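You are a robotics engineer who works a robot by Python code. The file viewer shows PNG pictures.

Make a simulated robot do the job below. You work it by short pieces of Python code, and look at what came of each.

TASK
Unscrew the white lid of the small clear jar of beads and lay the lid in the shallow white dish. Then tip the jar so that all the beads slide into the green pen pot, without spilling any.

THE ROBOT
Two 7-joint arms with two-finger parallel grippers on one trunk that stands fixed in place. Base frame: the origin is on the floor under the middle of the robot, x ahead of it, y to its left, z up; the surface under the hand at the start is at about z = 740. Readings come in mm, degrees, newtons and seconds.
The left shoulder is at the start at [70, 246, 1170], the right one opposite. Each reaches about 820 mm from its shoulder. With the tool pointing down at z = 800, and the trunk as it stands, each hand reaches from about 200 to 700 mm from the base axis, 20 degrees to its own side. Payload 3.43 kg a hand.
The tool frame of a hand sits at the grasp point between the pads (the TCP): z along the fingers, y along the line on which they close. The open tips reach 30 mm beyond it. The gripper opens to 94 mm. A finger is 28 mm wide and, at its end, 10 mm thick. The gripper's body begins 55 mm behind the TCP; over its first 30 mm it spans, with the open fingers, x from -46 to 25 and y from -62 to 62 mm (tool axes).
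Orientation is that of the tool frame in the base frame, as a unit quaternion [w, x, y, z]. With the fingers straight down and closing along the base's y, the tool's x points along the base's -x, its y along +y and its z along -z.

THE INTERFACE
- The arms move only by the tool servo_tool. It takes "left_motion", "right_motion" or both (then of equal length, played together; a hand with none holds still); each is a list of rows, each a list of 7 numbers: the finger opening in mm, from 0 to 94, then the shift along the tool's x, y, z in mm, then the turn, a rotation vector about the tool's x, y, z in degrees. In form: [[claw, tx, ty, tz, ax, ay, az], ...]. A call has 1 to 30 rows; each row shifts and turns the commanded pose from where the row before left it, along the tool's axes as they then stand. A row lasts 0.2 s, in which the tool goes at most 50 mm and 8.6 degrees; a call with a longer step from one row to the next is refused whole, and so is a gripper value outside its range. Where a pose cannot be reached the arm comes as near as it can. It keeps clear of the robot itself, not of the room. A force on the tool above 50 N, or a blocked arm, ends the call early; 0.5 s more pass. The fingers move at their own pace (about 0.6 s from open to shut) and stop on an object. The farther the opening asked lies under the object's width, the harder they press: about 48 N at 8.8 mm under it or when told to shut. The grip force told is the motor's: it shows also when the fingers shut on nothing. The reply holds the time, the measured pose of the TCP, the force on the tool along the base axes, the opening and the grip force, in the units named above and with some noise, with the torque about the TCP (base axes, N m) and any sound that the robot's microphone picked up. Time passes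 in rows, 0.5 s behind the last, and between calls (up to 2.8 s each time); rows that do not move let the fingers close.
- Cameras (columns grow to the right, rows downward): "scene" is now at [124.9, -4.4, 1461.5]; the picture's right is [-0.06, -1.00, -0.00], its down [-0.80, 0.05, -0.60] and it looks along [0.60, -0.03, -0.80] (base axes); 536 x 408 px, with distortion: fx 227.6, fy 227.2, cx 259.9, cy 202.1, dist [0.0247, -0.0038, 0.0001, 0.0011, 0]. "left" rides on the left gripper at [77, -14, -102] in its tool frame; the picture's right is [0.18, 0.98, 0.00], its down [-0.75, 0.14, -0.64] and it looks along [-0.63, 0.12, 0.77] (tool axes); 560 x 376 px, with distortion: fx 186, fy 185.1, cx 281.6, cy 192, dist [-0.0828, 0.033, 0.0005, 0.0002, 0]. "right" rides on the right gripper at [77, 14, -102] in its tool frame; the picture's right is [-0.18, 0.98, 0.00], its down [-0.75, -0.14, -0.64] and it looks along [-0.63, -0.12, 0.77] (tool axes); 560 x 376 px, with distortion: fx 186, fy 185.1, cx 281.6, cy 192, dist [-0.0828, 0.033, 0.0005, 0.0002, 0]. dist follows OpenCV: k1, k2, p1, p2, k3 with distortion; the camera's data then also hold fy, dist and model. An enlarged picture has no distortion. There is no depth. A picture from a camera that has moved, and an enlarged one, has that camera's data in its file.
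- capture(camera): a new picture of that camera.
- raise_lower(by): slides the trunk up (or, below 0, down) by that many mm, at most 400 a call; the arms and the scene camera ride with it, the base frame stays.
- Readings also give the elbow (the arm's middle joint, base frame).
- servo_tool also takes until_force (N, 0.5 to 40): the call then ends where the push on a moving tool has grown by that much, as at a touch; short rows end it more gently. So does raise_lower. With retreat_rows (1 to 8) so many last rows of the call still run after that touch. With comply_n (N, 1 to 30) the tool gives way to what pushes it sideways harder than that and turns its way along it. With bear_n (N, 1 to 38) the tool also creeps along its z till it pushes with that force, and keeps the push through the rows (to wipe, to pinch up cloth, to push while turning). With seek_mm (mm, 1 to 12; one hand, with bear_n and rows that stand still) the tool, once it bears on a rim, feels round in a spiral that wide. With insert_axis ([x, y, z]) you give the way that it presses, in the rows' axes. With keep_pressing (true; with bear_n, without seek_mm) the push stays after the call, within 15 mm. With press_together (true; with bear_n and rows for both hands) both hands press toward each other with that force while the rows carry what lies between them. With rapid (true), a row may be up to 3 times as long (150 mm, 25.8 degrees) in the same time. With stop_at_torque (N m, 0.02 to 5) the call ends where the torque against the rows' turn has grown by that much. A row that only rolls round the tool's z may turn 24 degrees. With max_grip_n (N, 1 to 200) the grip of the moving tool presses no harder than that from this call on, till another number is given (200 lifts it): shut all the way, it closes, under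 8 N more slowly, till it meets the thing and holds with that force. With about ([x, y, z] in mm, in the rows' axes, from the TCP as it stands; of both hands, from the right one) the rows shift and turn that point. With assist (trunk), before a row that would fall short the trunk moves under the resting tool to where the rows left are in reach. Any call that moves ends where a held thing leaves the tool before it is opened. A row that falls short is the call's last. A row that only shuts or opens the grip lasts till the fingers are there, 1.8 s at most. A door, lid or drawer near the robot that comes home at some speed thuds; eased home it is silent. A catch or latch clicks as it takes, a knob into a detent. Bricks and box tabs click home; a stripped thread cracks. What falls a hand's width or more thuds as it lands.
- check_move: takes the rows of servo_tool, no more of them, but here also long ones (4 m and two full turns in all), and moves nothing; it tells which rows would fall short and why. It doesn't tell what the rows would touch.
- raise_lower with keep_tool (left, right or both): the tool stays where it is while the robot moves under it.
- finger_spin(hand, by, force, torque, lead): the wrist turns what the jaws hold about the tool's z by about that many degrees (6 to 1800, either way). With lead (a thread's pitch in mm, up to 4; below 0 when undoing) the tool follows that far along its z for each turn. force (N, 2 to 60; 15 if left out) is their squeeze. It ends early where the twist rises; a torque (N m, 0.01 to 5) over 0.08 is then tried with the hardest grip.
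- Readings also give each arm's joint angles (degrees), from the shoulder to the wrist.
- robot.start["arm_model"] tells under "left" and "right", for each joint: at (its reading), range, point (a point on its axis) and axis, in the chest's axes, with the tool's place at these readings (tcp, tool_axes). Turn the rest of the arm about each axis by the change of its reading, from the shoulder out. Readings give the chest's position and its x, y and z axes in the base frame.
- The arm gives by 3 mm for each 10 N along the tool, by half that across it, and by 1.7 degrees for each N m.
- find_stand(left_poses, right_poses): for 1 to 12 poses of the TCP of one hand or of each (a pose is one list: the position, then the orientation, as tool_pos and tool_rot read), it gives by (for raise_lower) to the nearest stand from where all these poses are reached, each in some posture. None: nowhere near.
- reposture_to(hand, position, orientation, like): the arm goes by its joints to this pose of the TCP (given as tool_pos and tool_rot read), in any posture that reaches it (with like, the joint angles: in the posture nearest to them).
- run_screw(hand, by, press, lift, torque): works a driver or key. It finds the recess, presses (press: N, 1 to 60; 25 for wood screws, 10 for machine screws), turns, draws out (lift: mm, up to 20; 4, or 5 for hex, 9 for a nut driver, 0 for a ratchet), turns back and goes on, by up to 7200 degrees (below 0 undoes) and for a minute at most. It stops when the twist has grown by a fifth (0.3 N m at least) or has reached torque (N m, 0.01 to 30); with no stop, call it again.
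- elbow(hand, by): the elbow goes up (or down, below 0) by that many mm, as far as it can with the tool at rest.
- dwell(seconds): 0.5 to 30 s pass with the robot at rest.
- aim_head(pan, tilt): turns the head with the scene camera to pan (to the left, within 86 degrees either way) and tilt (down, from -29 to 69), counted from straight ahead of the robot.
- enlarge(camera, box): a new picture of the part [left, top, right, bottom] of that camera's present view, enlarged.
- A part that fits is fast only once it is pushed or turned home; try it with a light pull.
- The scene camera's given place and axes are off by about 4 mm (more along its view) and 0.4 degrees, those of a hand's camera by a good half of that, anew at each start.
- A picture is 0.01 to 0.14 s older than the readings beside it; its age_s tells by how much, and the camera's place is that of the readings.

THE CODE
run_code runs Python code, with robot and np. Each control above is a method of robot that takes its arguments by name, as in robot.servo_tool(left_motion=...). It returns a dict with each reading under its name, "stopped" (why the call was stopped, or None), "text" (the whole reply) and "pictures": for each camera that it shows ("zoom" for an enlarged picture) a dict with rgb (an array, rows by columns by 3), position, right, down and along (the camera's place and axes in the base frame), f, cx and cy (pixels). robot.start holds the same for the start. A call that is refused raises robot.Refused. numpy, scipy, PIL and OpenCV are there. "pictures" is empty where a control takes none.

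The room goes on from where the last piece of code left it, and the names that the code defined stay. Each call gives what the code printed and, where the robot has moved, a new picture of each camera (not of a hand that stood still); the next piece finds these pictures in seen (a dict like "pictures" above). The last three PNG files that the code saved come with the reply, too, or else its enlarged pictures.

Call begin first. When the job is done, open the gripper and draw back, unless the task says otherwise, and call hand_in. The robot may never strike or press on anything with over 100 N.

Request:
begin()

```text
The code runs in /workdir/runs/start0.
time: 0.0
left_tool_pos: [524.4, 175.1, 1154.9]
left_tool_rot: [0.0, 0.0, 1.0, 0.0]
left_contact_force: [-1.3, 1.0, -0.2]
left_moment: [0.0, -0.01, 0.01]
left_width: 94.1
left_grasp_force: 0.0
left_joint angles: [151.9, 16.7, 28.7, 87.7, -1.4, -89.3, 54.0]
left_elbow: [226.2, 319.6, 1407.4]
right_tool_pos: [492.6, -319.4, 1167.9]
right_tool_rot: [0.0, 0.001, 1.0, 0.0]
right_contact_force: [-0.9, 0.3, -0.2]
right_moment: [0.01, 0.02, 0.0]
right_width: 93.9
right_grasp_force: 0.1
right_joint angles: [126.9, 59.4, 73.7, 94.7, 61.9, 131.3, 167.3]
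right_elbow: [212.6, -477.9, 1266.6]
trunk travel left (down, up): [-750.0, 90.0]
chest position: [1.4, -0.9, 1171.7]
chest axes: [[1.0, -0.0002, -0.0001], [0.0002, 1.0, 0.0001], [0.0001, -0.0001, 1.0]]
head pan, tilt: [-3.3, 53.1]
at 0 s; pictures: scene, right, left
```

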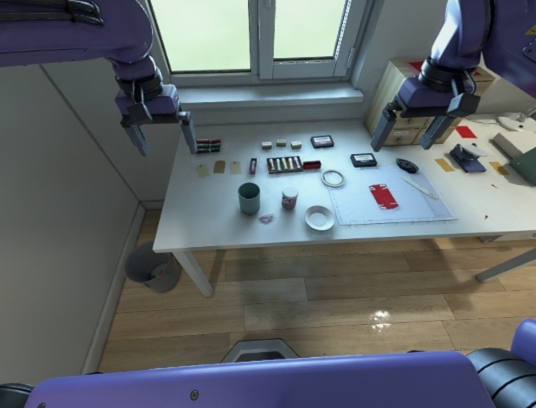

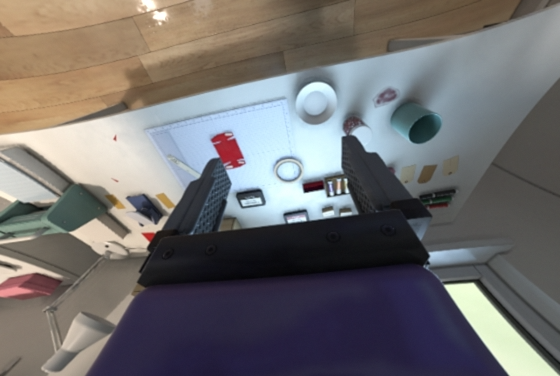

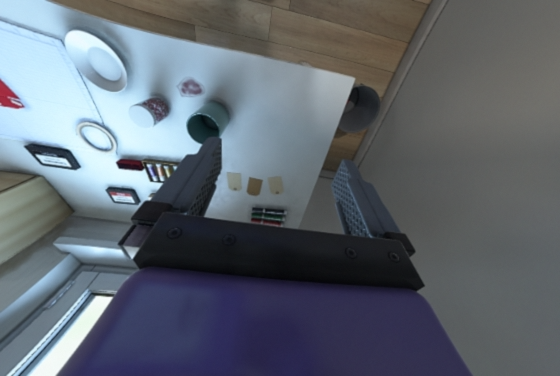

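```python
print(robot.start.keys())
for k,v in robot.start.items():
    if k not in ('pictures','text'): print(k,v)
for c,p in robot.start['pictures'].items():
    print(c,{k:(v if k!='rgb' else v.shape) for k,v in p.items()})
r=robot.enlarge(camera='scene',box=[225,160,345,250])
print(r['text'])
print({k:(v if k!='rgb' else v.shape) for k,v in r['pictures']['zoom'].items()})
```

```text
dict_keys(['stopped', 'text', 'time', 'left_tool_pos', 'left_tool_rot', 'left_contact_force', 'left_moment', 'left_width', 'left_grasp_force', 'left_joint angles', 'left_elbow', 'right_tool_pos', 'right_tool_rot', 'right_contact_force', 'right_moment', 'right_width', 'right_grasp_force', 'right_joint angles', 'right_elbow', 'trunk travel left (down, up)', 'chest position', 'chest axes', 'head pan, tilt', 'pictures', 'arm_model'])
stopped None
time 0.0
left_tool_pos [524.4, 175.1, 1154.9]
left_tool_rot [0.0, 0.0, 1.0, 0.0]
left_contact_force [-1.3, 1.0, -0.2]
left_moment [0.0, -0.01, 0.01]
left_width 94.1
left_grasp_force 0.0
left_joint angles [151.9, 16.7, 28.7, 87.7, -1.4, -89.3, 54.0]
left_elbow [226.2, 319.6, 1407.4]
right_tool_pos [492.6, -319.4, 1167.9]
right_tool_rot [0.0, 0.001, 1.0, 0.0]
right_contact_force [-0.9, 0.3, -0.2]
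right_moment [0.01, 0.02, 0.0]
right_width 93.9
right_grasp_force 0.1
right_joint angles [126.9, 59.4, 73.7, 94.7, 61.9, 131.3, 167.3]
right_elbow [212.6, -477.9, 1266.6]
trunk travel left (down, up) [-750.0, 90.0]
chest position [1.4, -0.9, 1171.7]
chest axes [[1.0, -0.0002, -0.0001], [0.0002, 1.0, 0.0001], [0.0001, -0.0001, 1.0]]
head pan, tilt [-3.3, 53.1]
arm_model {'left': {'at': [151.88, 16.68, 28.71, 87.69, -1.38, -89.32, 54.0], 'range': [[-66.0, 170.0], [-23.0, 147.0], [-147.0, 147.0], [2.0, 144.0], [-164.0, 164.0], [-164.0, 164.0], [-172.0, 172.0]], 'point': [[69.8, 177.2, 0.1], [69.8, 246.4, 0.1], [109.0, 271.3, 73.4], [225.4, 315.9, 236.0], [329.4, 276.9, 233.9], [524.1, 175.0, 175.3], [524.2, 175.0, 120.3]], 'axis': [[0.0, -1.0, 0.0001], [-0.882, 0.0, 0.4712], [-0.4514, -0.2871, -0.8449], [0.3051, 0.8401, -0.4485], [-0.856, 0.4483, 0.2574], [-0.701, -0.5094, 0.4991], [-0.0017, 0.0003, 1.0]], 'slides': [False, False, False, False, False, False, False], 'tcp': [524.4, 174.9, -14.7], 'tool_axes': [[-1.0, -0.0008, -0.0017], [-0.0008, 1.0, -0.0003], [0.0017, -0.0003, -1.0]]}, 'right': {'at': [126.92, 59.38, 73.66, 94.71, 61.9, 131.29, 167.33], 'range': [[-66.0, 170.0], [-23.0, 147.0], [-147.0, 147.0], [2.0, 144.0], [-164.0, 164.0], [-164.0, 164.0], [-172.0, 172.0]], 'point': [[69.8, -177.0, 0.1], [69.8, -246.2, 0.1], [105.2, -320.9, 26.7], [212.3, -480.8, 96.8], [311.2, -445.4, 132.7], [491.6, -318.5, 188.5], [491.6, -318.5, 133.5]], 'axis': [[0.0, -1.0, 0.0001], [0.6008, -0.0001, -0.7994], [0.4072, -0.8605, 0.3061], [-0.383, 0.1434, 0.9125], [0.7929, 0.5578, 0.2452], [0.1908, 0.845, -0.4996], [0.0003, 0.0006, -1.0]], 'slides': [False, False, False, False, False, False, False], 'tcp': [491.6, -318.4, -1.5], 'tool_axes': [[-1.0, 0.0009, -0.0002], [0.0009, 1.0, 0.0006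], [0.0003, 0.0006, -1.0]]}}
scene {'position': array([ 124.9,   -4.4, 1461.5]), 'right': array([-5.700e-02, -9.984e-01, -1.000e-04]), 'down': array([-0.7985,  0.0456, -0.6003]), 'along': array([ 0.5993, -0.0342, -0.7998]), 'f': 227.6, 'cx': 259.9, 'cy': 202.1, 'fy': 227.2, 'dist': array([ 0.0247, -0.0038,  0.0001,  0.0011,  0.    ]), 'model': 'radial', 'age_s': 0.109, 'rgb': (408, 536, 3)}
right {'position': array([ 413.3, -304.6, 1271.2]), 'right': array([1.866e-01, 9.824e-01, 1.000e-04]), 'down': array([ 0.7536, -0.1431,  0.6417]), 'along': array([ 0.6304, -0.1197, -0.767 ]), 'f': 186.0, 'cx': 281.6, 'cy': 192.0, 'fy': 185.1, 'dist': array([-0.0828,  0.033 ,  0.0005,  0.0002,  0.    ]), 'model': 'radial', 'age_s': 0.104, 'rgb': (376, 560, 3)}
left {'position': array([ 447.8,  159.9, 1258.8]), 'right': array([-1.837e-01,  9.830e-01, -6.000e-04]), 'down': array([0.7532, 0.1412, 0.6426]), 'along': array([ 0.6317,  0.1175, -0.7663]), 'f': 186.0, 'cx': 281.6, 'cy': 192.0, 'fy': 185.1, 'dist': array([-0.0828,  0.033 ,  0.0005,  0.0002,  0.    ]), 'model': 'radial', 'age_s': 0.09, 'rgb': (376, 560, 3)}
4.48 times; it has an f, cx and cy of its own
{'position': array([ 124.9,   -4.4, 1461.5]), 'right': array([-5.700e-02, -9.984e-01, -1.000e-04]), 'down': array([-0.7985,  0.0456, -0.6003]), 'along': array([ 0.5993, -0.0342, -0.7998]), 'f': 1020.2, 'cx': 156.4, 'cy': 191.0, 'age_s': 0.109, 'rgb': (408, 536, 3)}
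at 0 s; pictures: 002_zoom.png
```

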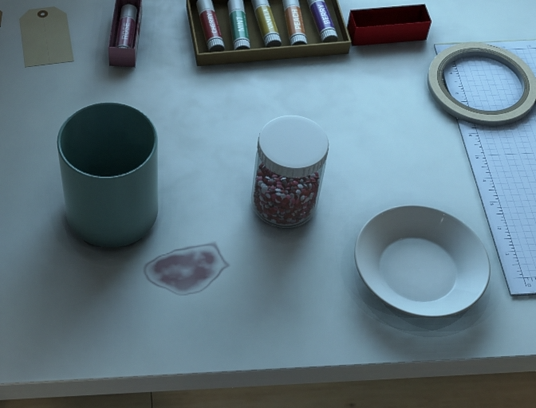

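```python
import cv2
from scipy.spatial.transform import Rotation as Rot
from PIL import Image
np.set_printoptions(precision=2,suppress=True)
def ray(p,u,v):
    if 'dist' in p and p.get('dist') is not None:
        K=np.array([[p['f'],0,p['cx']],[0,p.get('fy',p['f']),p['cy']],[0,0,1]])
        x,y=cv2.undistortPoints(np.array([[[u,v]]],float),K,np.array(p['dist'],float))[0,0]
    else:
        x,y=(u-p['cx'])/p['f'],(v-p['cy'])/p.get('fy',p['f'])
    d=x*np.array(p['right'])+y*np.array(p['down'])+np.array(p['along'])
    return np.array(p['position'],float),d/np.linalg.norm(d)
def onz(p,u,v,z):
    o,d=ray(p,u,v); return o+d*(z-o[2])/d[2]
def proj(p,P):
    P=np.atleast_2d(np.array(P,float))-p['position']
    c=np.stack([P@p['right'],P@p['down'],P@p['along']],1)
    if 'dist' in p and p.get('dist') is not None:
        K=np.array([[p['f'],0,p['cx']],[0,p.get('fy',p['f']),p['cy']],[0,0,1]])
        return cv2.projectPoints(c,np.zeros(3),np.zeros(3),K,np.array(p['dist'],float))[0][:,0]
    return np.stack([c[:,0]/c[:,2]*p['f']+p['cx'],c[:,1]/c[:,2]*p.get('fy',p['f'])+p['cy']],1)
def tri(rays):
    A=np.zeros((3,3));b=np.zeros(3)
    for o,d in rays:
        M=np.eye(3)-np.outer(d,d);A+=M;b+=M@o
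    X=np.linalg.solve(A,b)
    return X,[np.linalg.norm(np.cross(X-o,d)) for o,d in rays]
zs=r['pictures']['zoom']
zl=robot.enlarge(camera='left',box=[110,70,250,164])['pictures']['zoom']
zr=robot.enlarge(camera='right',box=[290,65,450,172])['pictures']['zoom']
def save(p,name,s=2,gain=1.0):
    im=p['rgb'] if isinstance(p,dict) else p
    im=np.clip(im.astype(float)*gain,0,255).astype(np.uint8)
    Image.fromarray(cv2.resize(im,None,fx=s,fy=s,interpolation=cv2.INTER_CUBIC)).save(name)
save(zs,'zs.png',2,1.4);save(zl,'zl.png');save(zr,'zr.png')
```

```text
at 0 s; pictures: zs.png, zl.png, zr.png
```

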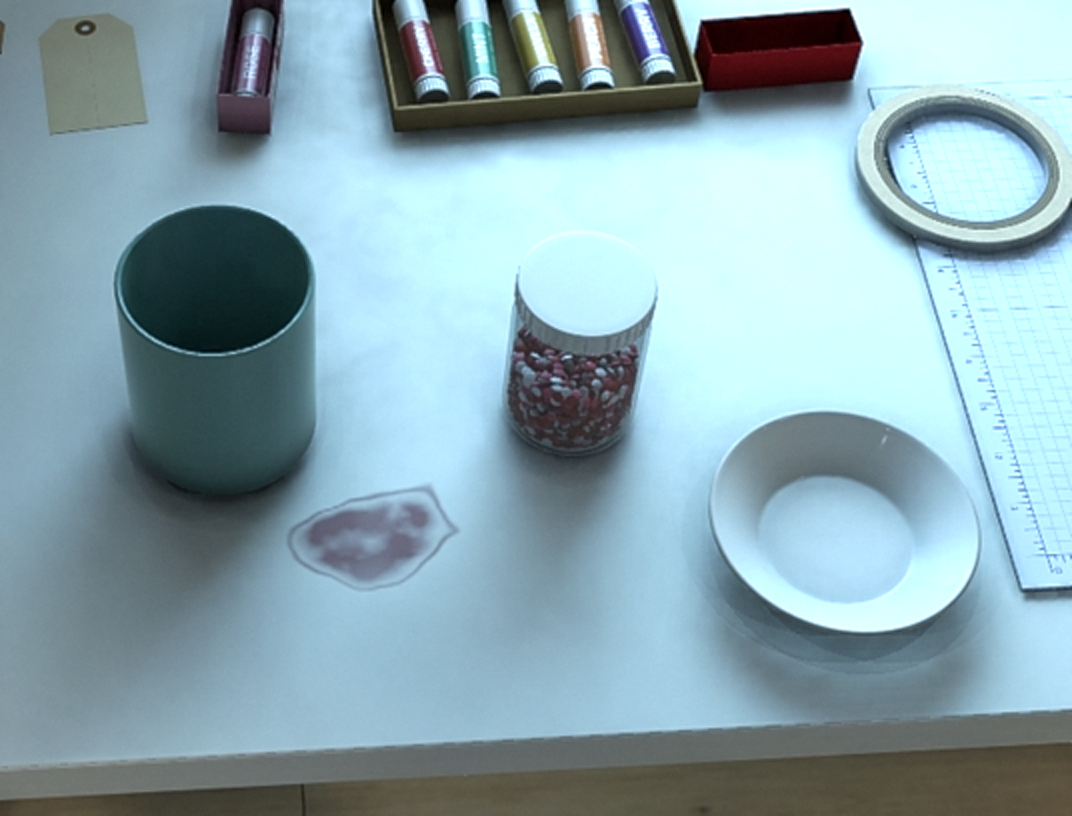

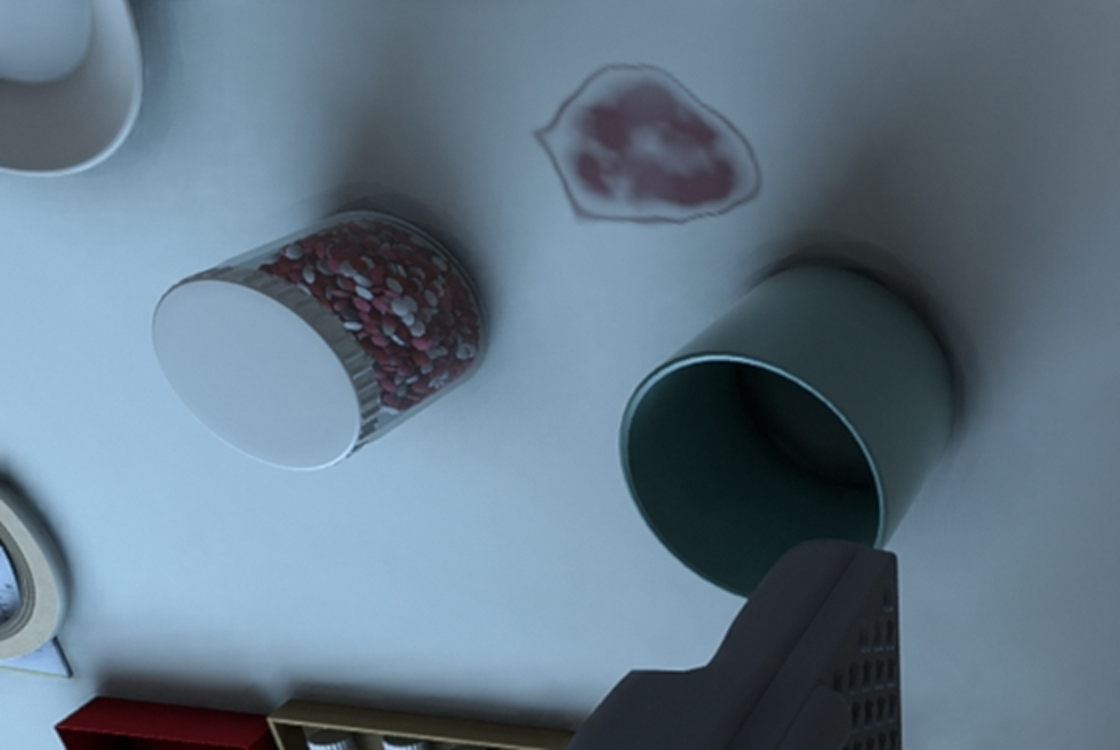

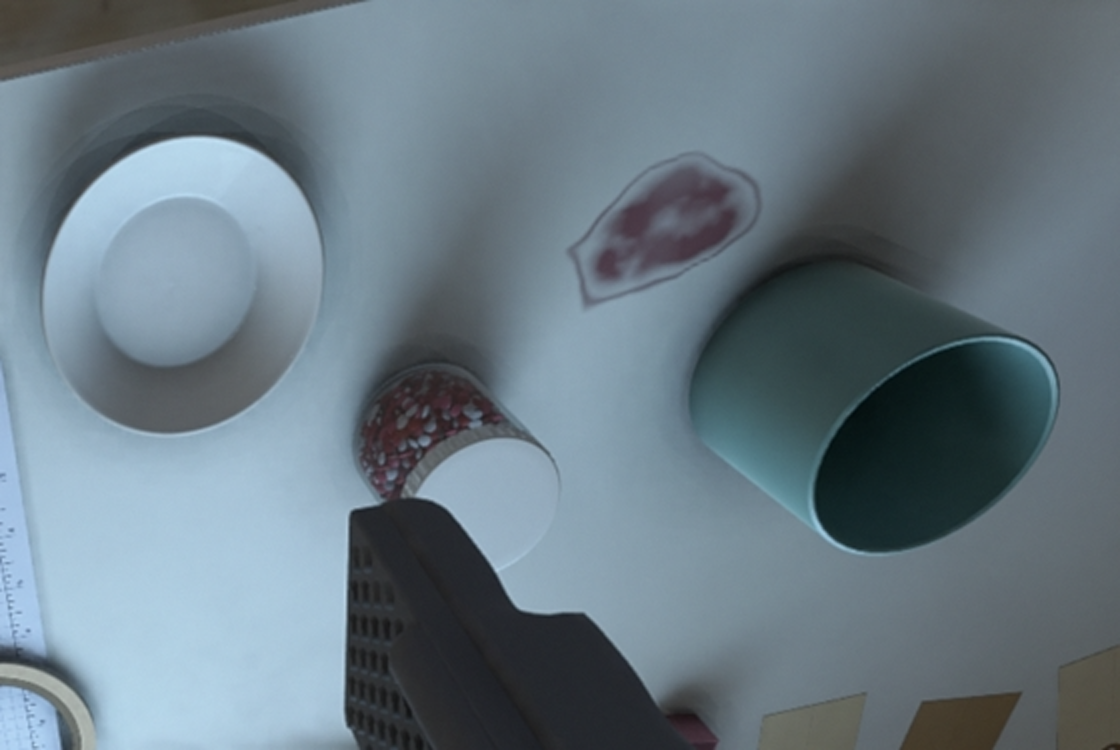

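```python
def R2(p,u,v): return ray(p,(u+.5)/2-.5,(v+.5)/2-.5)
print('stain1',tri([R2(zs,459,531),R2(zl,534,134),R2(zr,567,250)]))
print('stain2',tri([R2(zs,431,485),R2(zl,578,220),R2(zr,585,308)]))
from scipy.optimize import least_squares
def fitcirc(obs,x0,fixz=None):
    def res(x):
        out=[]
        z=x[2] if fixz is None else fixz
        for p,pts in obs:
            for u,v in pts:
                o,d=R2(p,u,v);P=o+d*(z-o[2])/d[2]
                out.append(np.hypot(P[0]-x[0],P[1]-x[1])-x[3])
        return out
    s=least_squares(res,x0);return s.x,np.std(s.fun)
print('lid',fitcirc([(zs,[(585,231),(517,283),(657,287),(590,337),(540,245),(640,250),(535,318),(640,320)]),
 (zl,[(153,325),(205,280),(300,469),(360,420),(300,315),(200,418),(345,370)]),
 (zr,[(500,438),(559,490),(500,569),(420,487),(545,530),(455,452)])],[640,-110,820,28]))
print('pot',fitcirc([(zs,[(218,205),(115,285),(316,277),(215,355),(145,230),(290,230),(140,330),(290,328)]),
 (zl,[(619,440),(705,354),(887,510),(745,596),(660,535),(830,400),(650,375)]),
 (zr,[(990,336),(1059,390),(880,554),(810,490),(1000,500),(880,383)])],[640,20,840,40]))
print('dish',fitcirc([(zs,[(830,410),(709,505),(981,540),(860,633),(750,430),(940,455),(760,595),(950,600)]),
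 (zr,[(200,135),(325,265),(165,435),(42,300),(280,370),(90,185),(290,175),(75,395)]),
 (zl,[(143,70),(50,176),(115,145),(130,0)])],[580,-200,760,50]))
for nm,p,pts in [('jarbase',zs,[(570,457),(507,410),(634,420)]),('potbase',zs,[(222,493),(130,420),(315,420)]),('edge',zs,[(0,768),(1071,708)])]:
    for u,v in pts:
        o,d=R2(p,u,v);print(nm,o+d*(740-o[2])/d[2])
```

```text
stain1 (array([576.74, -88.27, 744.81]), [np.float64(4.668479702816971), np.float64(3.010294441743927), np.float64(3.7575078399334947)])
stain2 (array([600.3 , -78.5 , 744.96]), [np.float64(4.774738057864911), np.float64(3.0891060283933904), np.float64(3.7825487827938824)])
lid (array([ 640.91, -143.26,  825.38,   28.37]), np.float64(2.958560780889248))
pot (array([639.04,   7.02, 841.7 ,  38.76]), np.float64(2.8493027020067117))
dish (array([ 558.97, -241.38,  770.29,   54.13]), np.float64(3.6049592577960374))
jarbase [ 619.2  -143.25  740.  ]
jarbase [ 645.66 -119.04  740.  ]
jarbase [ 637.13 -173.72  740.  ]
potbase [609.14   6.82 740.  ]
potbase [649.68  45.72 740.  ]
potbase [645.07 -34.83 740.  ]
edge [486.11  96.51 740.  ]
edge [ 488.03 -324.77  740.  ]
at 0 s; pictures: none, as the robot has not moved
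```

```python
AM=robot.start['arm_model']
def fk(hand,q,chest,full=False):
    m=AM[hand];R=np.eye(3);t=np.zeros(3);pts=[]
    for i in range(7):
        a=np.array(m['axis'][i]);a=a/np.linalg.norm(a);p=np.array(m['point'][i])
        pts.append(R@p+t+chest)
        Ri=Rot.from_rotvec(a*np.radians(q[i]-m['at'][i])).as_matrix()
        t=R@(p-Ri@p)+t;R=R@Ri
    P=R@np.array(m['tcp'])+t+chest;Rt=R@np.array(m['tool_axes']).T
    return (P,Rt,np.array(pts)) if full else (P,Rt)
def q2R(q): return Rot.from_quat([q[1],q[2],q[3],q[0]]).as_matrix()
def R2q(R):
    x=Rot.from_matrix(R).as_quat();return [float(x[3]),float(x[0]),float(x[1]),float(x[2])]
def ik(hand,P,R,chest,q0,w=0.02):
    lo,hi=np.array(AM[hand]['range']).T
    q0=np.clip(q0,lo+1,hi-1)
    def res(q):
        p,r_=fk(hand,q,chest)
        return np.r_[p-P,Rot.from_matrix(r_@R.T).as_rotvec()*300,w*(q-q0)]
    s=least_squares(res,q0,bounds=(lo,hi),max_nfev=60)
    return s.x,np.linalg.norm(s.fun[:6])
def sideR(phi,th):
    ph,t=np.radians([phi,th])
    z=np.array([np.cos(ph)*np.cos(t),np.sin(ph)*np.cos(t),-np.sin(t)])
    x=np.array([np.cos(ph)*np.sin(t),np.sin(ph)*np.sin(t),np.cos(t)])
    return np.stack([x,np.cross(z,x),z],1)
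def downR(yaw):
    return Rot.from_euler('z',yaw,degrees=True).as_matrix()@np.diag([-1.,1,-1])
ch0=np.array(robot.start['chest position'])
print(fk('left',robot.start['left_joint angles'],ch0)[0])
rng=np.random.default_rng(0)
def sols(hand,P,R,chest,n=25):
    lo,hi=np.array(AM[hand]['range']).T;out=[]
    for i in range(n):
        q,e=ik(hand,np.array(P,float),R,chest,rng.uniform(lo,hi),w=0.003)
        if e<1: out.append(q)
    return out
ch=ch0+[0,0,-180]
for q in sorted(sols('left',[634,-140,780],sideR(-25,15),ch),key=lambda q:q[0]):
    print(q.round(0),fk('left',q,ch,True)[2][3].round(0))
print(robot.find_stand(left_poses=[[634,-140,780]+R2q(sideR(-25,15))],right_poses=[[643,-144,845]+R2q(downR(0))]))
```

```text
[ 525.84  174.14 1157.1 ]
[ 26. -17. 144.  76. -33.  41.  14.] [214. 146. 759.]
[ 30. -12. 138.  76. -32.  43.  22.] [231. 166. 762.]
[ 32. -10. 136.  76. -32.  44.  25.] [238. 173. 764.]
[ 44.  -1. 120.  76. -30.  49.  43.] [282. 215. 794.]
[ 67.   6.  91.  76. -22.  55.  70.] [339. 244. 877.]
[ 72.   5.  85.  76. -20.  55.  76.] [347. 243. 899.]
[  86.    2.   67.   76. -164.  -56.  -57.] [360. 227. 962.]
[  86.    2.   67.   76. -164.  -56.  -57.] [360. 227. 962.]
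[  86.    2.   67.   76. -164.  -56.  -57.] [360. 227. 962.]
[  89.    0.   63.   76. -163.  -56.  -53.] [361. 221. 974.]
[103. -10.  45.  76.  -4.  54. 118.] [ 351.  177. 1034.]
[105. -12.  41.  76.  -3.  53. 122.] [ 346.  165. 1044.]
{'stopped': None, 'text': 'by: -200.0', 'by': -200.0, 'pictures': {}}
at 0 s; pictures: scene
```

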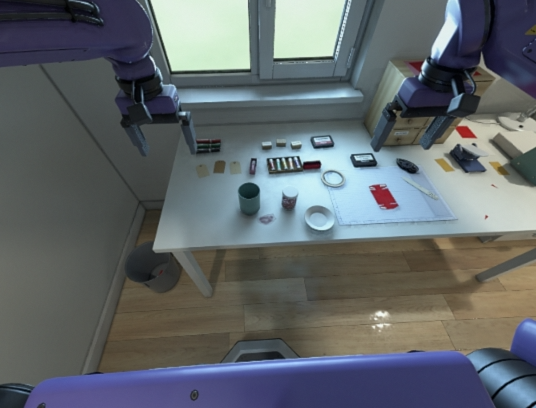

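```python
a=robot.enlarge(camera='scene',box=[80,30,240,170])['pictures']['zoom'];save(a,'a.png',2,1.8)
b=robot.enlarge(camera='scene',box=[350,20,510,160])['pictures']['zoom'];save(b,'b.png',2,1.8)
```

```text
at 0 s; pictures: a.png, b.png
```

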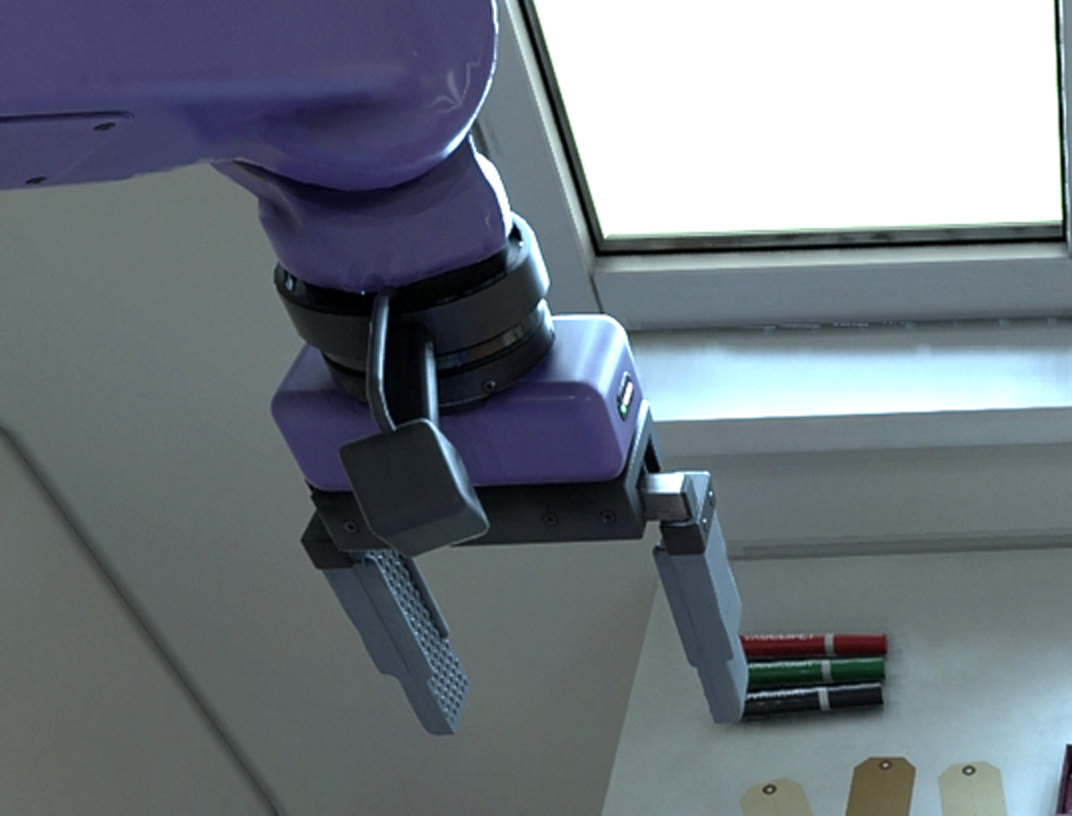

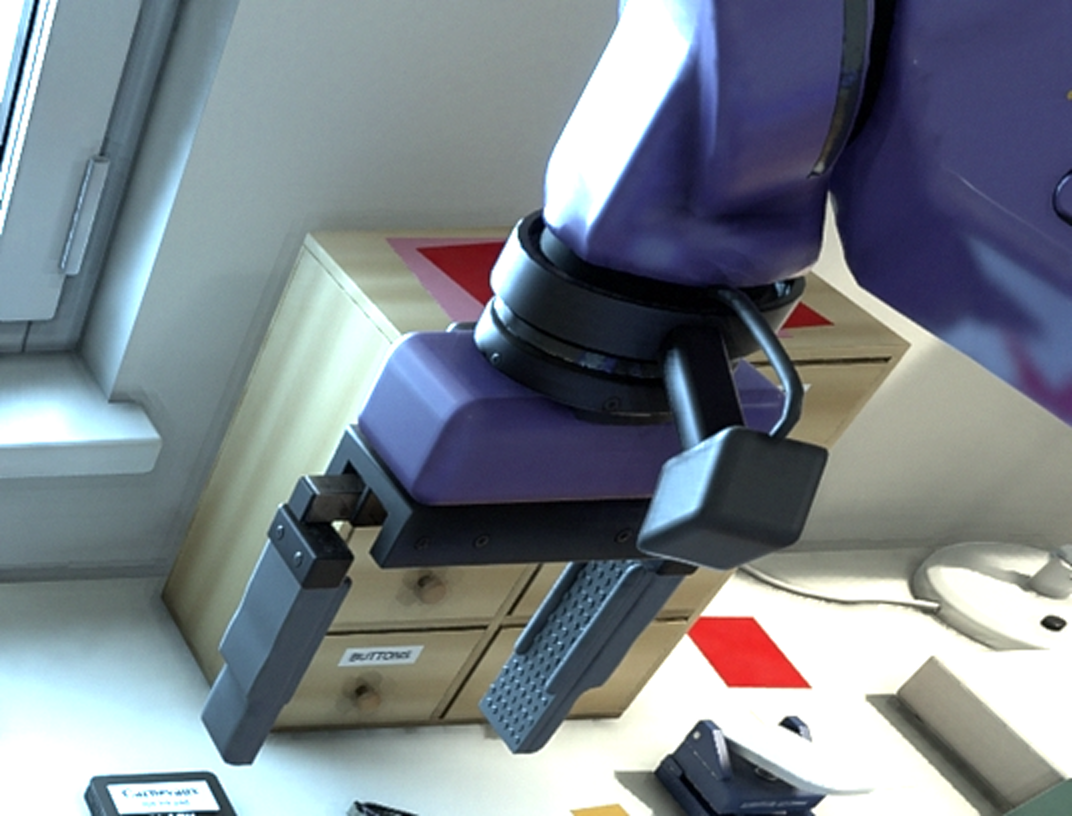

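```python
for dz in (-190,):
  ch=ch0+[0,0,dz]
  for nm,P,R in [('grasp',[634,-140,780],sideR(-25,15)),('pourR',[630,-50,870],sideR(-25,15)),('pourR-35',[630,-50,870],sideR(-40,15)),('pourL',[640,65,870],sideR(-10,15)),('pourL-25',[650,60,870],sideR(-25,15))]:
    print(nm,dz)
    S=sorted(sols('left',P,R,ch,30),key=lambda q:(q[5]>0,q[0]))
    last=None
    for q in S:
        if last is None or np.abs(q-last).max()>10:
            print('  ',q.round(0),fk('left',q,ch,True)[2][3].round(0));last=q
```

```text
grasp -190
   [  84.    3.   71.   77. -164.  -56.  -62.] [359. 234. 943.]
   [ 106.  -11.   43.   77. -154.  -53.  -31.] [ 346.  170. 1039.]
   [ 115.  -23.   29.   77. -150.  -49.  -15.] [ 319.  119. 1069.]
   [ 36.  -7. 131.  77. -31.  48.  30.] [256. 190. 764.]
   [ 54.   3. 109.  77. -26.  53.  53.] [311. 234. 817.]
   [ 70.   6.  89.  77. -20.  56.  72.] [345. 245. 882.]
   [ 82.   4.  75.  77. -15.  56.  85.] [358. 238. 931.]
   [ 90.   1.  64.  77. -11.  56.  96.] [361. 223. 970.]
   [103.  -8.  47.  77.  -4.  54. 115.] [ 352.  184. 1026.]
pourR -190
   [  96.   23.   74.   99. -155.  -56.  -69.] [ 348.  332. 1002.]
   [ 110.   17.   58.   99. -155.  -53.  -53.] [ 344.  307. 1063.]
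   [ 123.    7.   43.   99. -156.  -49.  -33.] [ 326.  258. 1121.]
   [ 133.   -6.   31.   99. -159.  -46.  -13.] [ 299.  198. 1157.]
   [ 45.  12. 130.  99. -15.  62.  23.] [288. 283. 791.]
   [ 62.  22. 110.  99. -10.  61.  45.] [323. 327. 861.]
   [79. 25. 92. 99. -7. 58. 63.] [341. 340. 930.]
   [105.  19.  63.  99.  -3.  54.  93.] [ 347.  317. 1043.]
   [115.  14.  52.  99.  -2.  52. 107.] [ 339.  291. 1086.]
pourR-35 -190
   [  67.   28.  107.   97. -147.  -39. -121.] [322. 357. 884.]
   [  76.   30.   96.   97. -151.  -35. -109.] [330. 364. 922.]
   [ 47.  18. 130.  97.  14.  48.   9.] [292. 314. 805.]
   [ 57.  25. 118.  97.  14.  43.  25.] [310. 342. 846.]
   [81. 30. 91. 97.  9. 34. 59.] [333. 365. 940.]
   [90. 29. 80. 97.  4. 32. 75.] [338. 362. 978.]
   [97. 28. 72. 97. -0. 31. 86.] [ 339.  356. 1005.]
   [111.  22.  55.  97. -13.  31. 114.] [ 337.  329. 1065.]
   [116.  18.  49.  97. -18.  31. 127.] [ 333.  312. 1089.]
   [127.   5.  34.  97. -30.  36. 154.] [ 317.  257. 1137.]
pourL -190
   [  61.   35.  112.  107. -158.  -72.  -92.] [298. 387. 867.]
   [  71.   37.  101.  107. -156.  -71.  -83.] [308. 396. 906.]
   [  85.   38.   85.  107. -153.  -70.  -72.] [318. 399. 958.]
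   [ 118.   25.   48.  107. -148.  -63.  -43.] [ 320.  349. 1092.]
   [ 128.   15.   37.  107. -148.  -60.  -30.] [ 310.  305. 1136.]
   [ 144.  -21.   12.  107. -153.  -48.   13.] [ 253.  138. 1181.]
   [ 39.  21. 137. 107. -24.  71.  25.] [263. 332. 781.]
   [ 64.  35. 109. 107. -17.  72.  51.] [302. 391. 879.]
   [ 93.  37.  77. 107.  -9.  69.  76.] [321. 395. 988.]
   [134.   5.  28. 107.   2.  56. 132.] [ 297.  259. 1165.]
   [139.  -4.  22. 107.   3.  53. 146.] [ 282.  213. 1180.]
pourL-25 -190
   [  56.   37.  120.  104. -151.  -50. -117.] [283. 399. 855.]
   [ 100.   40.   69.  104. -162.  -42.  -72.] [ 310.  410. 1011.]
   [ -66.  147. -129.  104.   -9.   41.  107.] [ 312.  384. 1069.]
   [ 45.  30. 133. 104.   3.  53.  22.] [270. 373. 811.]
   [ 54.  36. 122. 104.   3.  50.  36.] [282. 397. 850.]
   [ 97.  40.  72. 104.  -3.  42.  83.] [ 309.  412. 1002.]
   [ 141.  -23.    3.  104.  -30.   52. -168.] [ 261.  131. 1170.]
at 0 s; pictures: none, as the robot has not moved
```

```python
S=dict(robot.start)
def upd(r):
    for k,v in r.items():
        if k not in('pictures','text'): S[k]=v
    return r
def pose(h): return np.array(S[h+'_tool_pos'],float),q2R(S[h+'_tool_rot'])
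def show(h=None):
    for hh in ([h] if h else ['left','right']):
        P,R=pose(hh)
        print(hh,'P',P,'z',R[:,2].round(3),'x',R[:,0].round(3),'F',S[hh+'_contact_force'],'M',S[hh+'_moment'],'w',S[hh+'_width'],'g',S[hh+'_grasp_force'],'q',S[hh+'_joint angles'],'elb',S[hh+'_elbow'])
    print('t',S['time'],'stopped',S['stopped'],'chest',S['chest position'])
def rows_between(P0,R0,P1,R1,w,mm=25,deg=6,n=None):
    rv=Rot.from_matrix(R0.T@R1).as_rotvec()
    if n is None: n=int(max(1,np.ceil(np.linalg.norm(P1-P0)/mm),np.ceil(np.degrees(np.linalg.norm(rv))/deg)))
    rows=[];R=R0.copy()
    for i in range(n):
        rows.append([float(w)]+[float(x) for x in R.T@(P1-P0)/n]+[float(x) for x in np.degrees(rv)/n])
        R=R@Rot.from_rotvec(rv/n).as_matrix()
    return rows
W={'left':94,'right':94}
def run(h,rows,**kw):
    for i in range(0,len(rows),30):
        r=upd(robot.servo_tool(**{h+'_motion':rows[i:i+30]},**kw))
        if r['stopped']: print('STOPPED',r['stopped']);break
    W[h]=rows[-1][0]
    return r
def go(h,P=None,R=None,w=None,mm=25,deg=6,**kw):
    P0,R0=pose(h)
    P=P0 if P is None else np.array(P,float);R=R0 if R is None else R
    return run(h,rows_between(P0,R0,P,R,W[h] if w is None else w,mm,deg),**kw)
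def chk(h,P=None,R=None):
    P0,R0=pose(h)
    P=P0 if P is None else np.array(P,float);R=R0 if R is None else R
    print(robot.check_move(**{h+'_motion':rows_between(P0,R0,P,R,W[h],n=10)})['text'])
r=upd(robot.raise_lower(by=-170));print(r['text'])
chk('right',[640,-150,930],downR(0))
ch=np.array(S['chest position'])
for yaw in (0,-60):
  print(yaw)
  for q in sorted(sols('right',[643,-144,842],downR(yaw),ch,20),key=lambda q:(q[5]>0,q[0])):
    print('  ',q.round(0),fk('right',q,ch,True)[2][3].round(0))
```

```text
time: 2.6
left_tool_pos: [525.7, 175.3, 986.7]
left_tool_rot: [0.0, 0.0, 1.0, 0.0]
left_contact_force: [-0.2, 0.1, 0.6]
left_moment: [-0.01, -0.02, -0.04]
left_width: 94.1
left_grasp_force: 0.1
left_joint angles: [151.8, 16.7, 28.9, 87.5, -1.4, -89.5, 54.1]
left_elbow: [224.3, 314.2, 1238.0]
right_tool_pos: [491.5, -318.5, 999.0]
right_tool_rot: [0.0, 0.001, 1.0, 0.0]
right_contact_force: [0.1, -0.8, 0.5]
right_moment: [0.0, 0.0, -0.02]
right_width: 93.9
right_grasp_force: 0.1
right_joint angles: [126.9, 59.3, 73.8, 94.7, 61.8, 131.5, 167.3]
right_elbow: [213.2, -479.1, 1098.7]
trunk travel left (down, up): [-580.0, 260.0]
chest position: [0.2, -0.1, 1000.4]
chest axes: [[1.0, 0.0, 0.0001], [0.0, 1.0, 0.0], [-0.0001, 0.0, 1.0]]
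head pan, tilt: [-3.3, 53.1]
every row is in reach
0
   [  85.   18.  107.   54.  -60. -124.   78.] [ 354. -308.  983.]
   [  90.   19.   96.   54.  -54. -117.   74.] [ 354. -312. 1004.]
   [  93.   19.   91.   54.  -52. -114.   73.] [ 353. -312. 1014.]
   [106.  16.  63.  54. -34. -98.  63.] [ 348. -301. 1066.]
   [109.  15.  58.  54. -30. -96.  60.] [ 347. -295. 1076.]
   [109.  14.  56.  54. -29. -95.  60.] [ 346. -294. 1079.]
   [121. -21. -18.  54.  53. -84.  23.] [ 318. -150. 1117.]
   [ 76.  13. 127.  54.   6. 137. 159.] [ 353. -290.  947.]
   [ 85.  18. 106.  54.  34. 123. 172.] [ 354. -308.  985.]
   [123.  -9.   4.  54. 159.  80. 166.] [ 326. -197. 1130.]
-60
   [  99.   18.   78.   54.  -44. -106.  128.] [ 351. -310. 1039.]
   [122. -16.  -8.  54.  40. -82.  87.] [ 322. -170. 1125.]
   [  92.   19.   92.   54.   52.  114. -123.] [ 353. -312. 1012.]
   [ 105.   17.   65.   54.   83.   99. -118.] [ 349. -303. 1063.]
   [ 113.   12.   47.   54.  104.   91. -118.] [ 343. -283. 1093.]
at 3 s; pictures: scene, right, left
```

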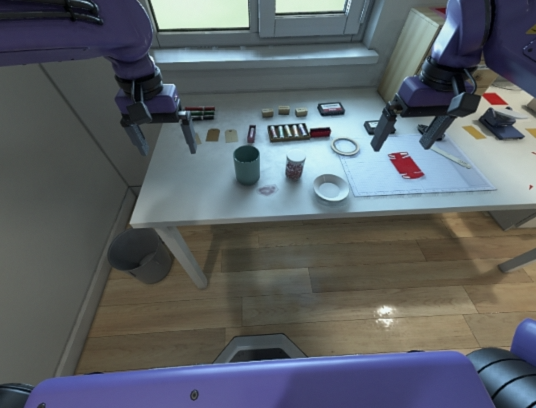

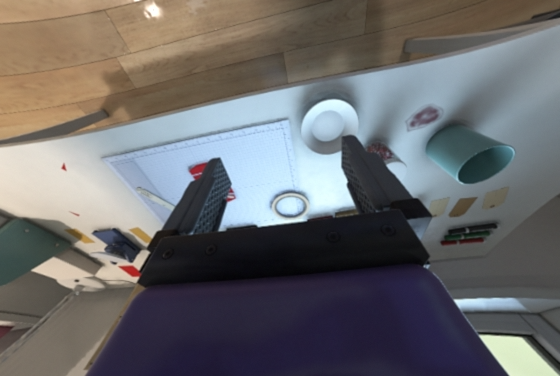

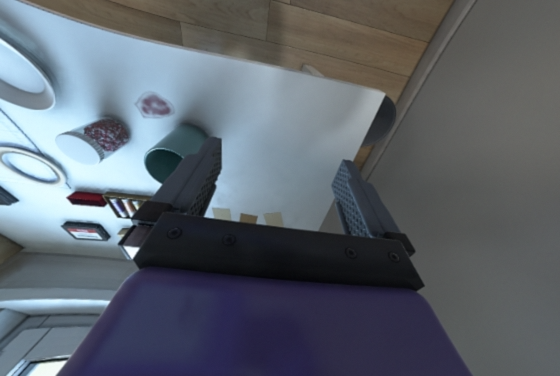

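```python
def zoom(cam,P,half,name=None,gain=1.0):
    p=robot.capture(camera=cam)['pictures'][cam]
    u,v=proj(p,P)[0];H,Wd=p['rgb'].shape[:2];hy=half*H/Wd
    u=np.clip(u,half,Wd-half);v=np.clip(v,hy,H-hy)
    z=robot.enlarge(camera=cam,box=[float(u-half),float(v-hy),float(u+half),float(v+hy)])['pictures']['zoom']
    if name: save(z,name,2,gain)
    return z
go('right',[643,-144,915],downR(20));show('right')
v1=zoom('right',[643,-144,810],90,'v1.png')
go('right',[643,-144,915],downR(110),deg=8);show('right')
v2=zoom('right',[643,-144,810],90,'v2.png')
go('right',[643,-144,915],downR(200),deg=8);show('right')
v3=zoom('right',[643,-144,810],90,'v3.png')
```

```text
right P [ 641.2 -143.   912.9] z [ 0. -0. -1.] x [-0.94 -0.34  0.  ] F [0.2, -1.2, 0.2] M [-0.03, -0.01, -0.01] w 93.9 g 0.1 q [106.0, 16.2, 77.4, 50.2, 68.5, 115.0, 154.9] elb [346.3, -298.9, 1074.9]
t 5.2 stopped None chest [0.2, -0.4, 1000.5]
right P [ 646.2 -145.   915.2] z [-0.  0. -1.] x [ 0.35 -0.94 -0.  ] F [-0.6, 0.2, -0.5] M [-0.01, -0.01, 0.03] w 93.9 g 0.0 q [108.1, 15.0, 72.5, 48.3, 74.6, 113.0, 63.5] elb [345.0, -290.9, 1082.7]
t 8.1 stopped None chest [0.4, -0.1, 1000.5]
right P [ 642.9 -142.9  916.8] z [-0.  0. -1.] x [0.94 0.34 0.  ] F [-0.5, 0.4, -0.4] M [0.02, 0.0, 0.03] w 93.9 g 0.0 q [110.1, 15.3, 68.9, 50.1, 78.7, 110.9, -24.6] elb [342.1, -296.8, 1087.8]
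t 11.1 stopped None chest [0.4, -0.1, 1000.5]
at 11 s; pictures: scene, right, v1.png, v2.png, v3.png
```

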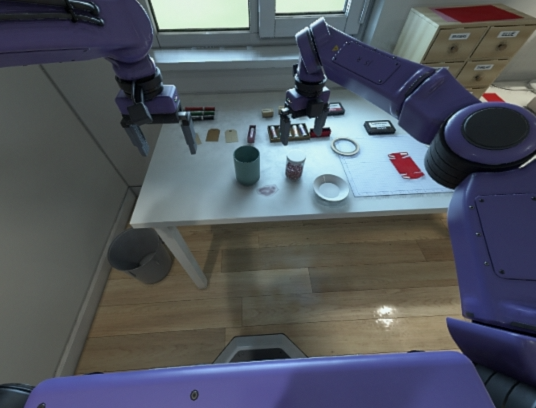

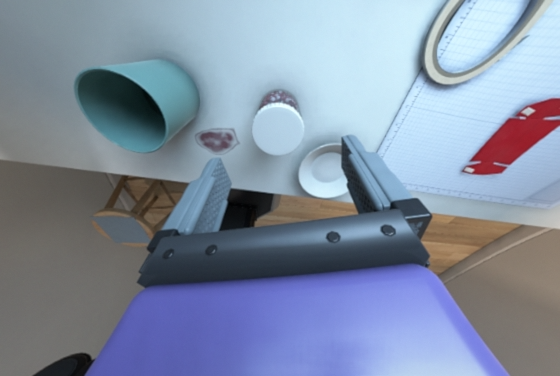

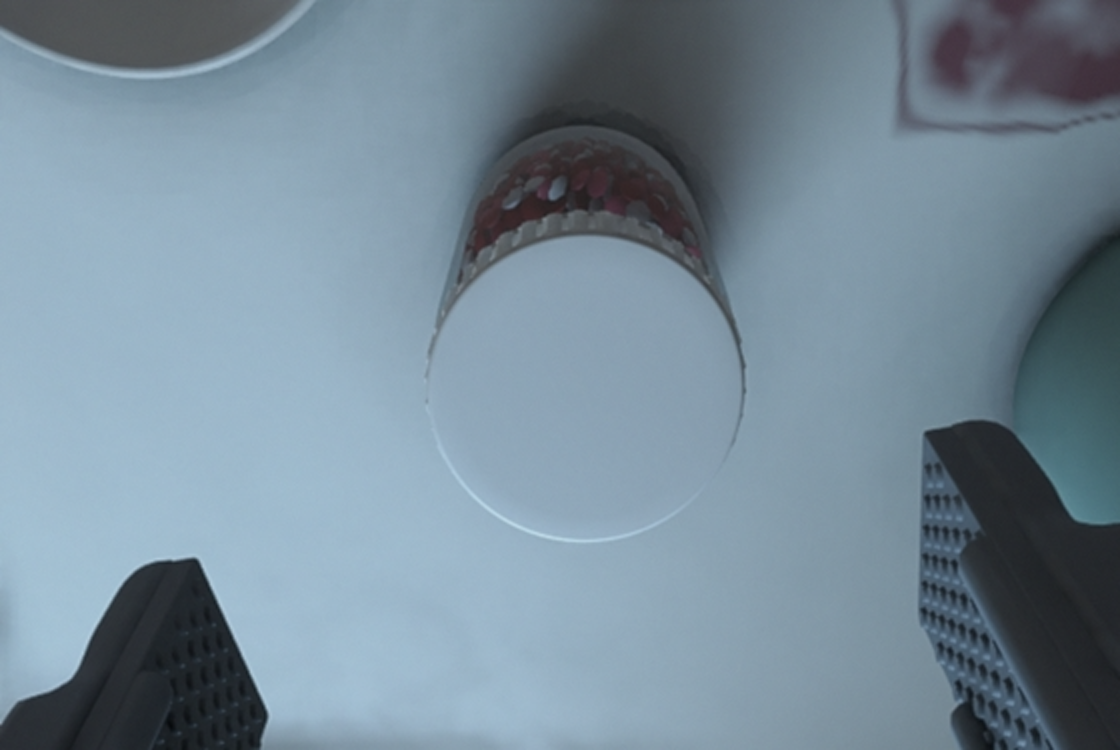

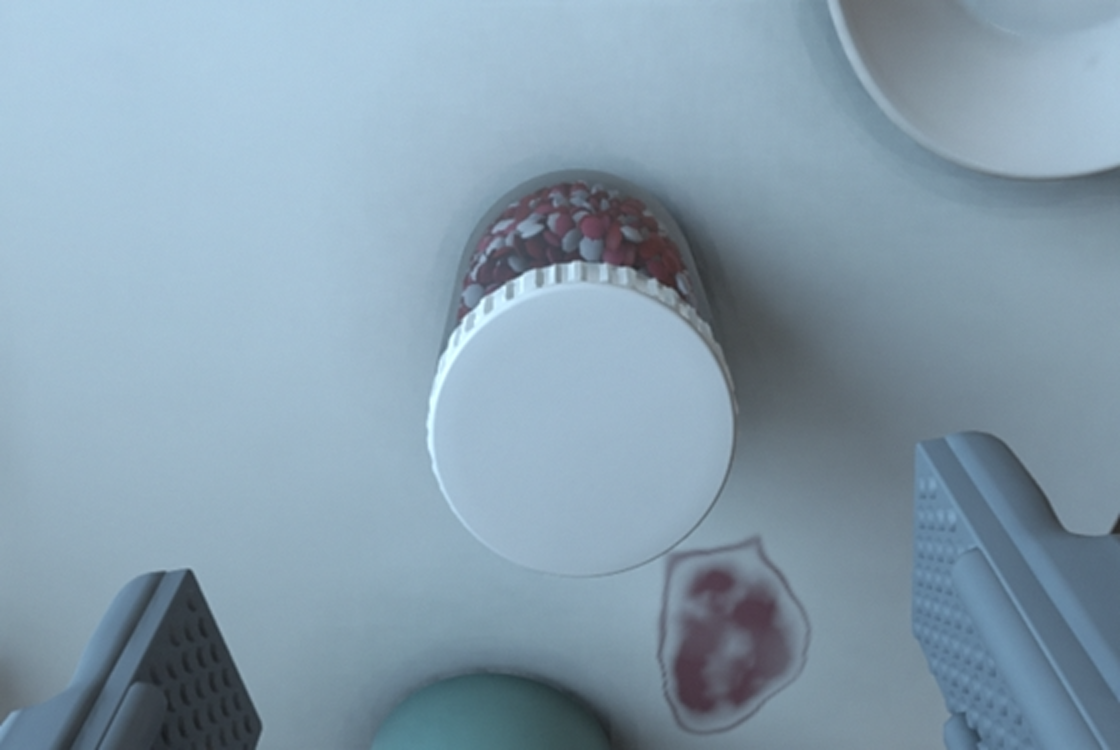

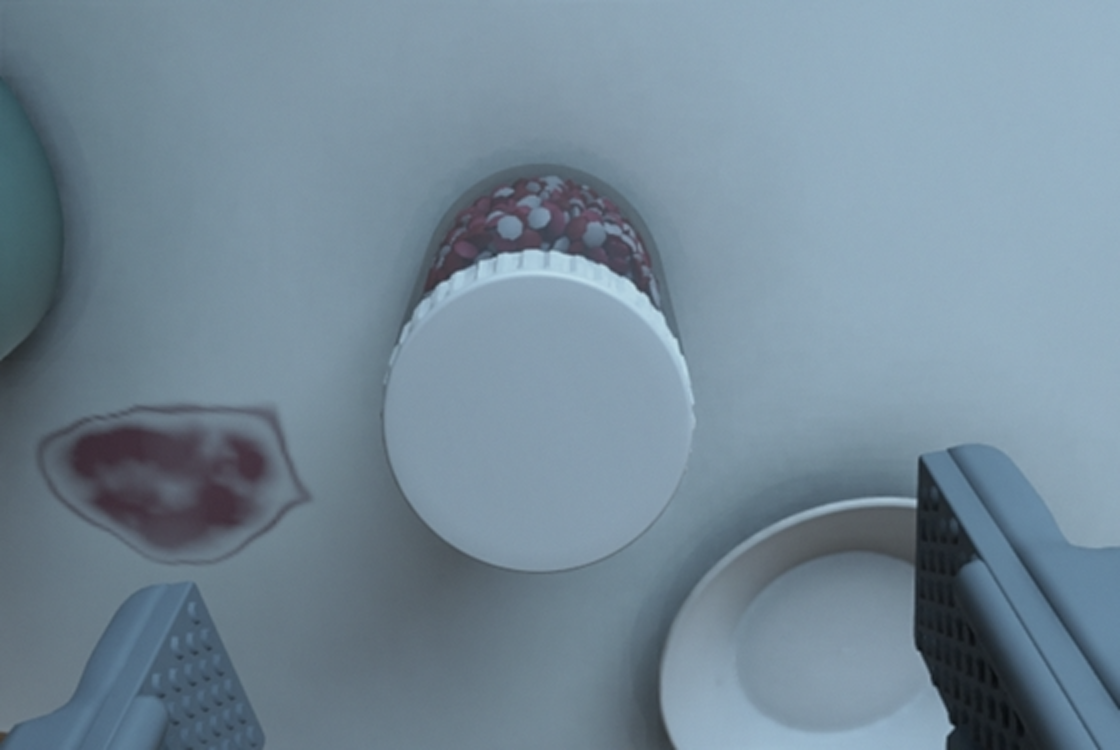

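```python
L1=[(585,236),(429,385),(742,385),(585,541),(470,282),(700,282),(475,497),(695,495)]
L2=[(585,282),(433,430),(734,428),(585,575),(478,325),(690,323),(478,533),(690,533)]
L3=[(538,274),(385,420),(690,420),(538,571),(430,318),(645,317),(430,527),(645,527)]
print(fitcirc([(v1,L1),(v2,L2),(v3,L3)],[640,-140,820,28]))
for z in (820,825,830):
    print(z,[fitcirc([o],[640,-140,z,28],fixz=z)[0] for o in [(v1,L1),(v2,L2),(v3,L3)]])
print('stain2',tri([R2(v1,897,131),R2(v2,667,555),R2(v3,275,405)]))
print('stain1',tri([R2(v2,759,537),R2(v3,313,499)]))
P,R=pose('right')
for c in ([14,47,30],[14,-47,30],[-14,47,30],[-14,-47,30]):
    print(c,(proj(v3,P+R@np.array(c))[0]+.5)*2-.5)
print(R.T@(v3['position']-P))
```

```text
(array([ 638.7 , -140.36,  824.26,   27.77]), np.float64(0.4289301781243733))
820 [array([ 640.69, -139.9 ,  819.98,   28.5 ]), array([ 637.55, -138.68,  815.99,   28.46]), array([ 637.41, -140.58,  812.83,   28.18])]
825 [array([ 638.74, -140.3 ,  823.99,   27.77]), array([ 638.05, -140.76,  825.47,   27.74]), array([ 639.44, -140.35, -228.85,   27.47])]
830 [array([ 636.8 , -140.69,  821.77,   27.05]), array([ 638.55, -142.85,  830.  ,   27.03]), array([ 641.46, -140.12,  829.97,   26.76])]
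stain2 (array([600.39, -75.67, 738.16]), [np.float64(0.44556262450533385), np.float64(0.8672603134500374), np.float64(0.8261168337734227)])
stain1 (array([575.76, -85.94, 737.91]), [np.float64(0.7166747597909664), np.float64(0.7166747597909333)])
[14, 47, 30] [904.66 432.61]
[14, -47, 30] [186.52 560.53]
[-14, 47, 30] [901.99 624.95]
[-14, -47, 30] [261.7 726. ]
[  74.15   14.96 -101.6 ]
at 11 s; pictures: none, as the robot has not moved
```

```python
go('right',[625,0,930],downR(200));show('right')
p1=zoom('right',[638,8,830],110,'p1.png')
go('right',[625,0,930],downR(30),deg=8);show('right')
p2=zoom('right',[638,8,830],110,'p2.png')
go('right',[560,-238,900],downR(20));show('right')
d1=zoom('right',[559,-238,750],110,'d1.png')
```

```text
right P [624.7  -0.8 930.3] z [ 0. -0. -1.] x [0.94 0.34 0.  ] F [0.0, -0.1, -0.4] M [0.02, -0.02, 0.01] w 93.9 g 0.1 q [108.3, -7.9, 70.3, 31.0, 79.3, 115.9, -21.6] elb [340.9, -176.5, 1078.1]
t 12.8 stopped None chest [0.4, -0.4, 1000.5]
right P [626.9  -1.3 930.1] z [-0. -0. -1.] x [-0.87 -0.5   0.  ] F [-0.1, 0.1, -0.8] M [-0.01, 0.02, -0.01] w 93.9 g 0.2 q [106.4, -8.8, 74.9, 28.4, 72.8, 118.9, 145.9] elb [341.4, -171.5, 1071.6]
t 17.7 stopped None chest [0.4, -0.0, 1000.5]
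right P [ 559.  -236.2  899.5] z [ 0.01  0.01 -1.  ] x [-0.94 -0.34 -0.01] F [-0.2, -0.2, 0.1] M [0.01, 0.02, 0.02] w 93.9 g 0.0 q [111.6, 44.9, 74.6, 86.8, 69.3, 110.4, 164.1] elb [283.5, -428.0, 1076.3]
t 20.5 stopped None chest [0.4, -0.2, 1000.5]
at 21 s; pictures: scene, right, p1.png, p2.png, d1.png
```

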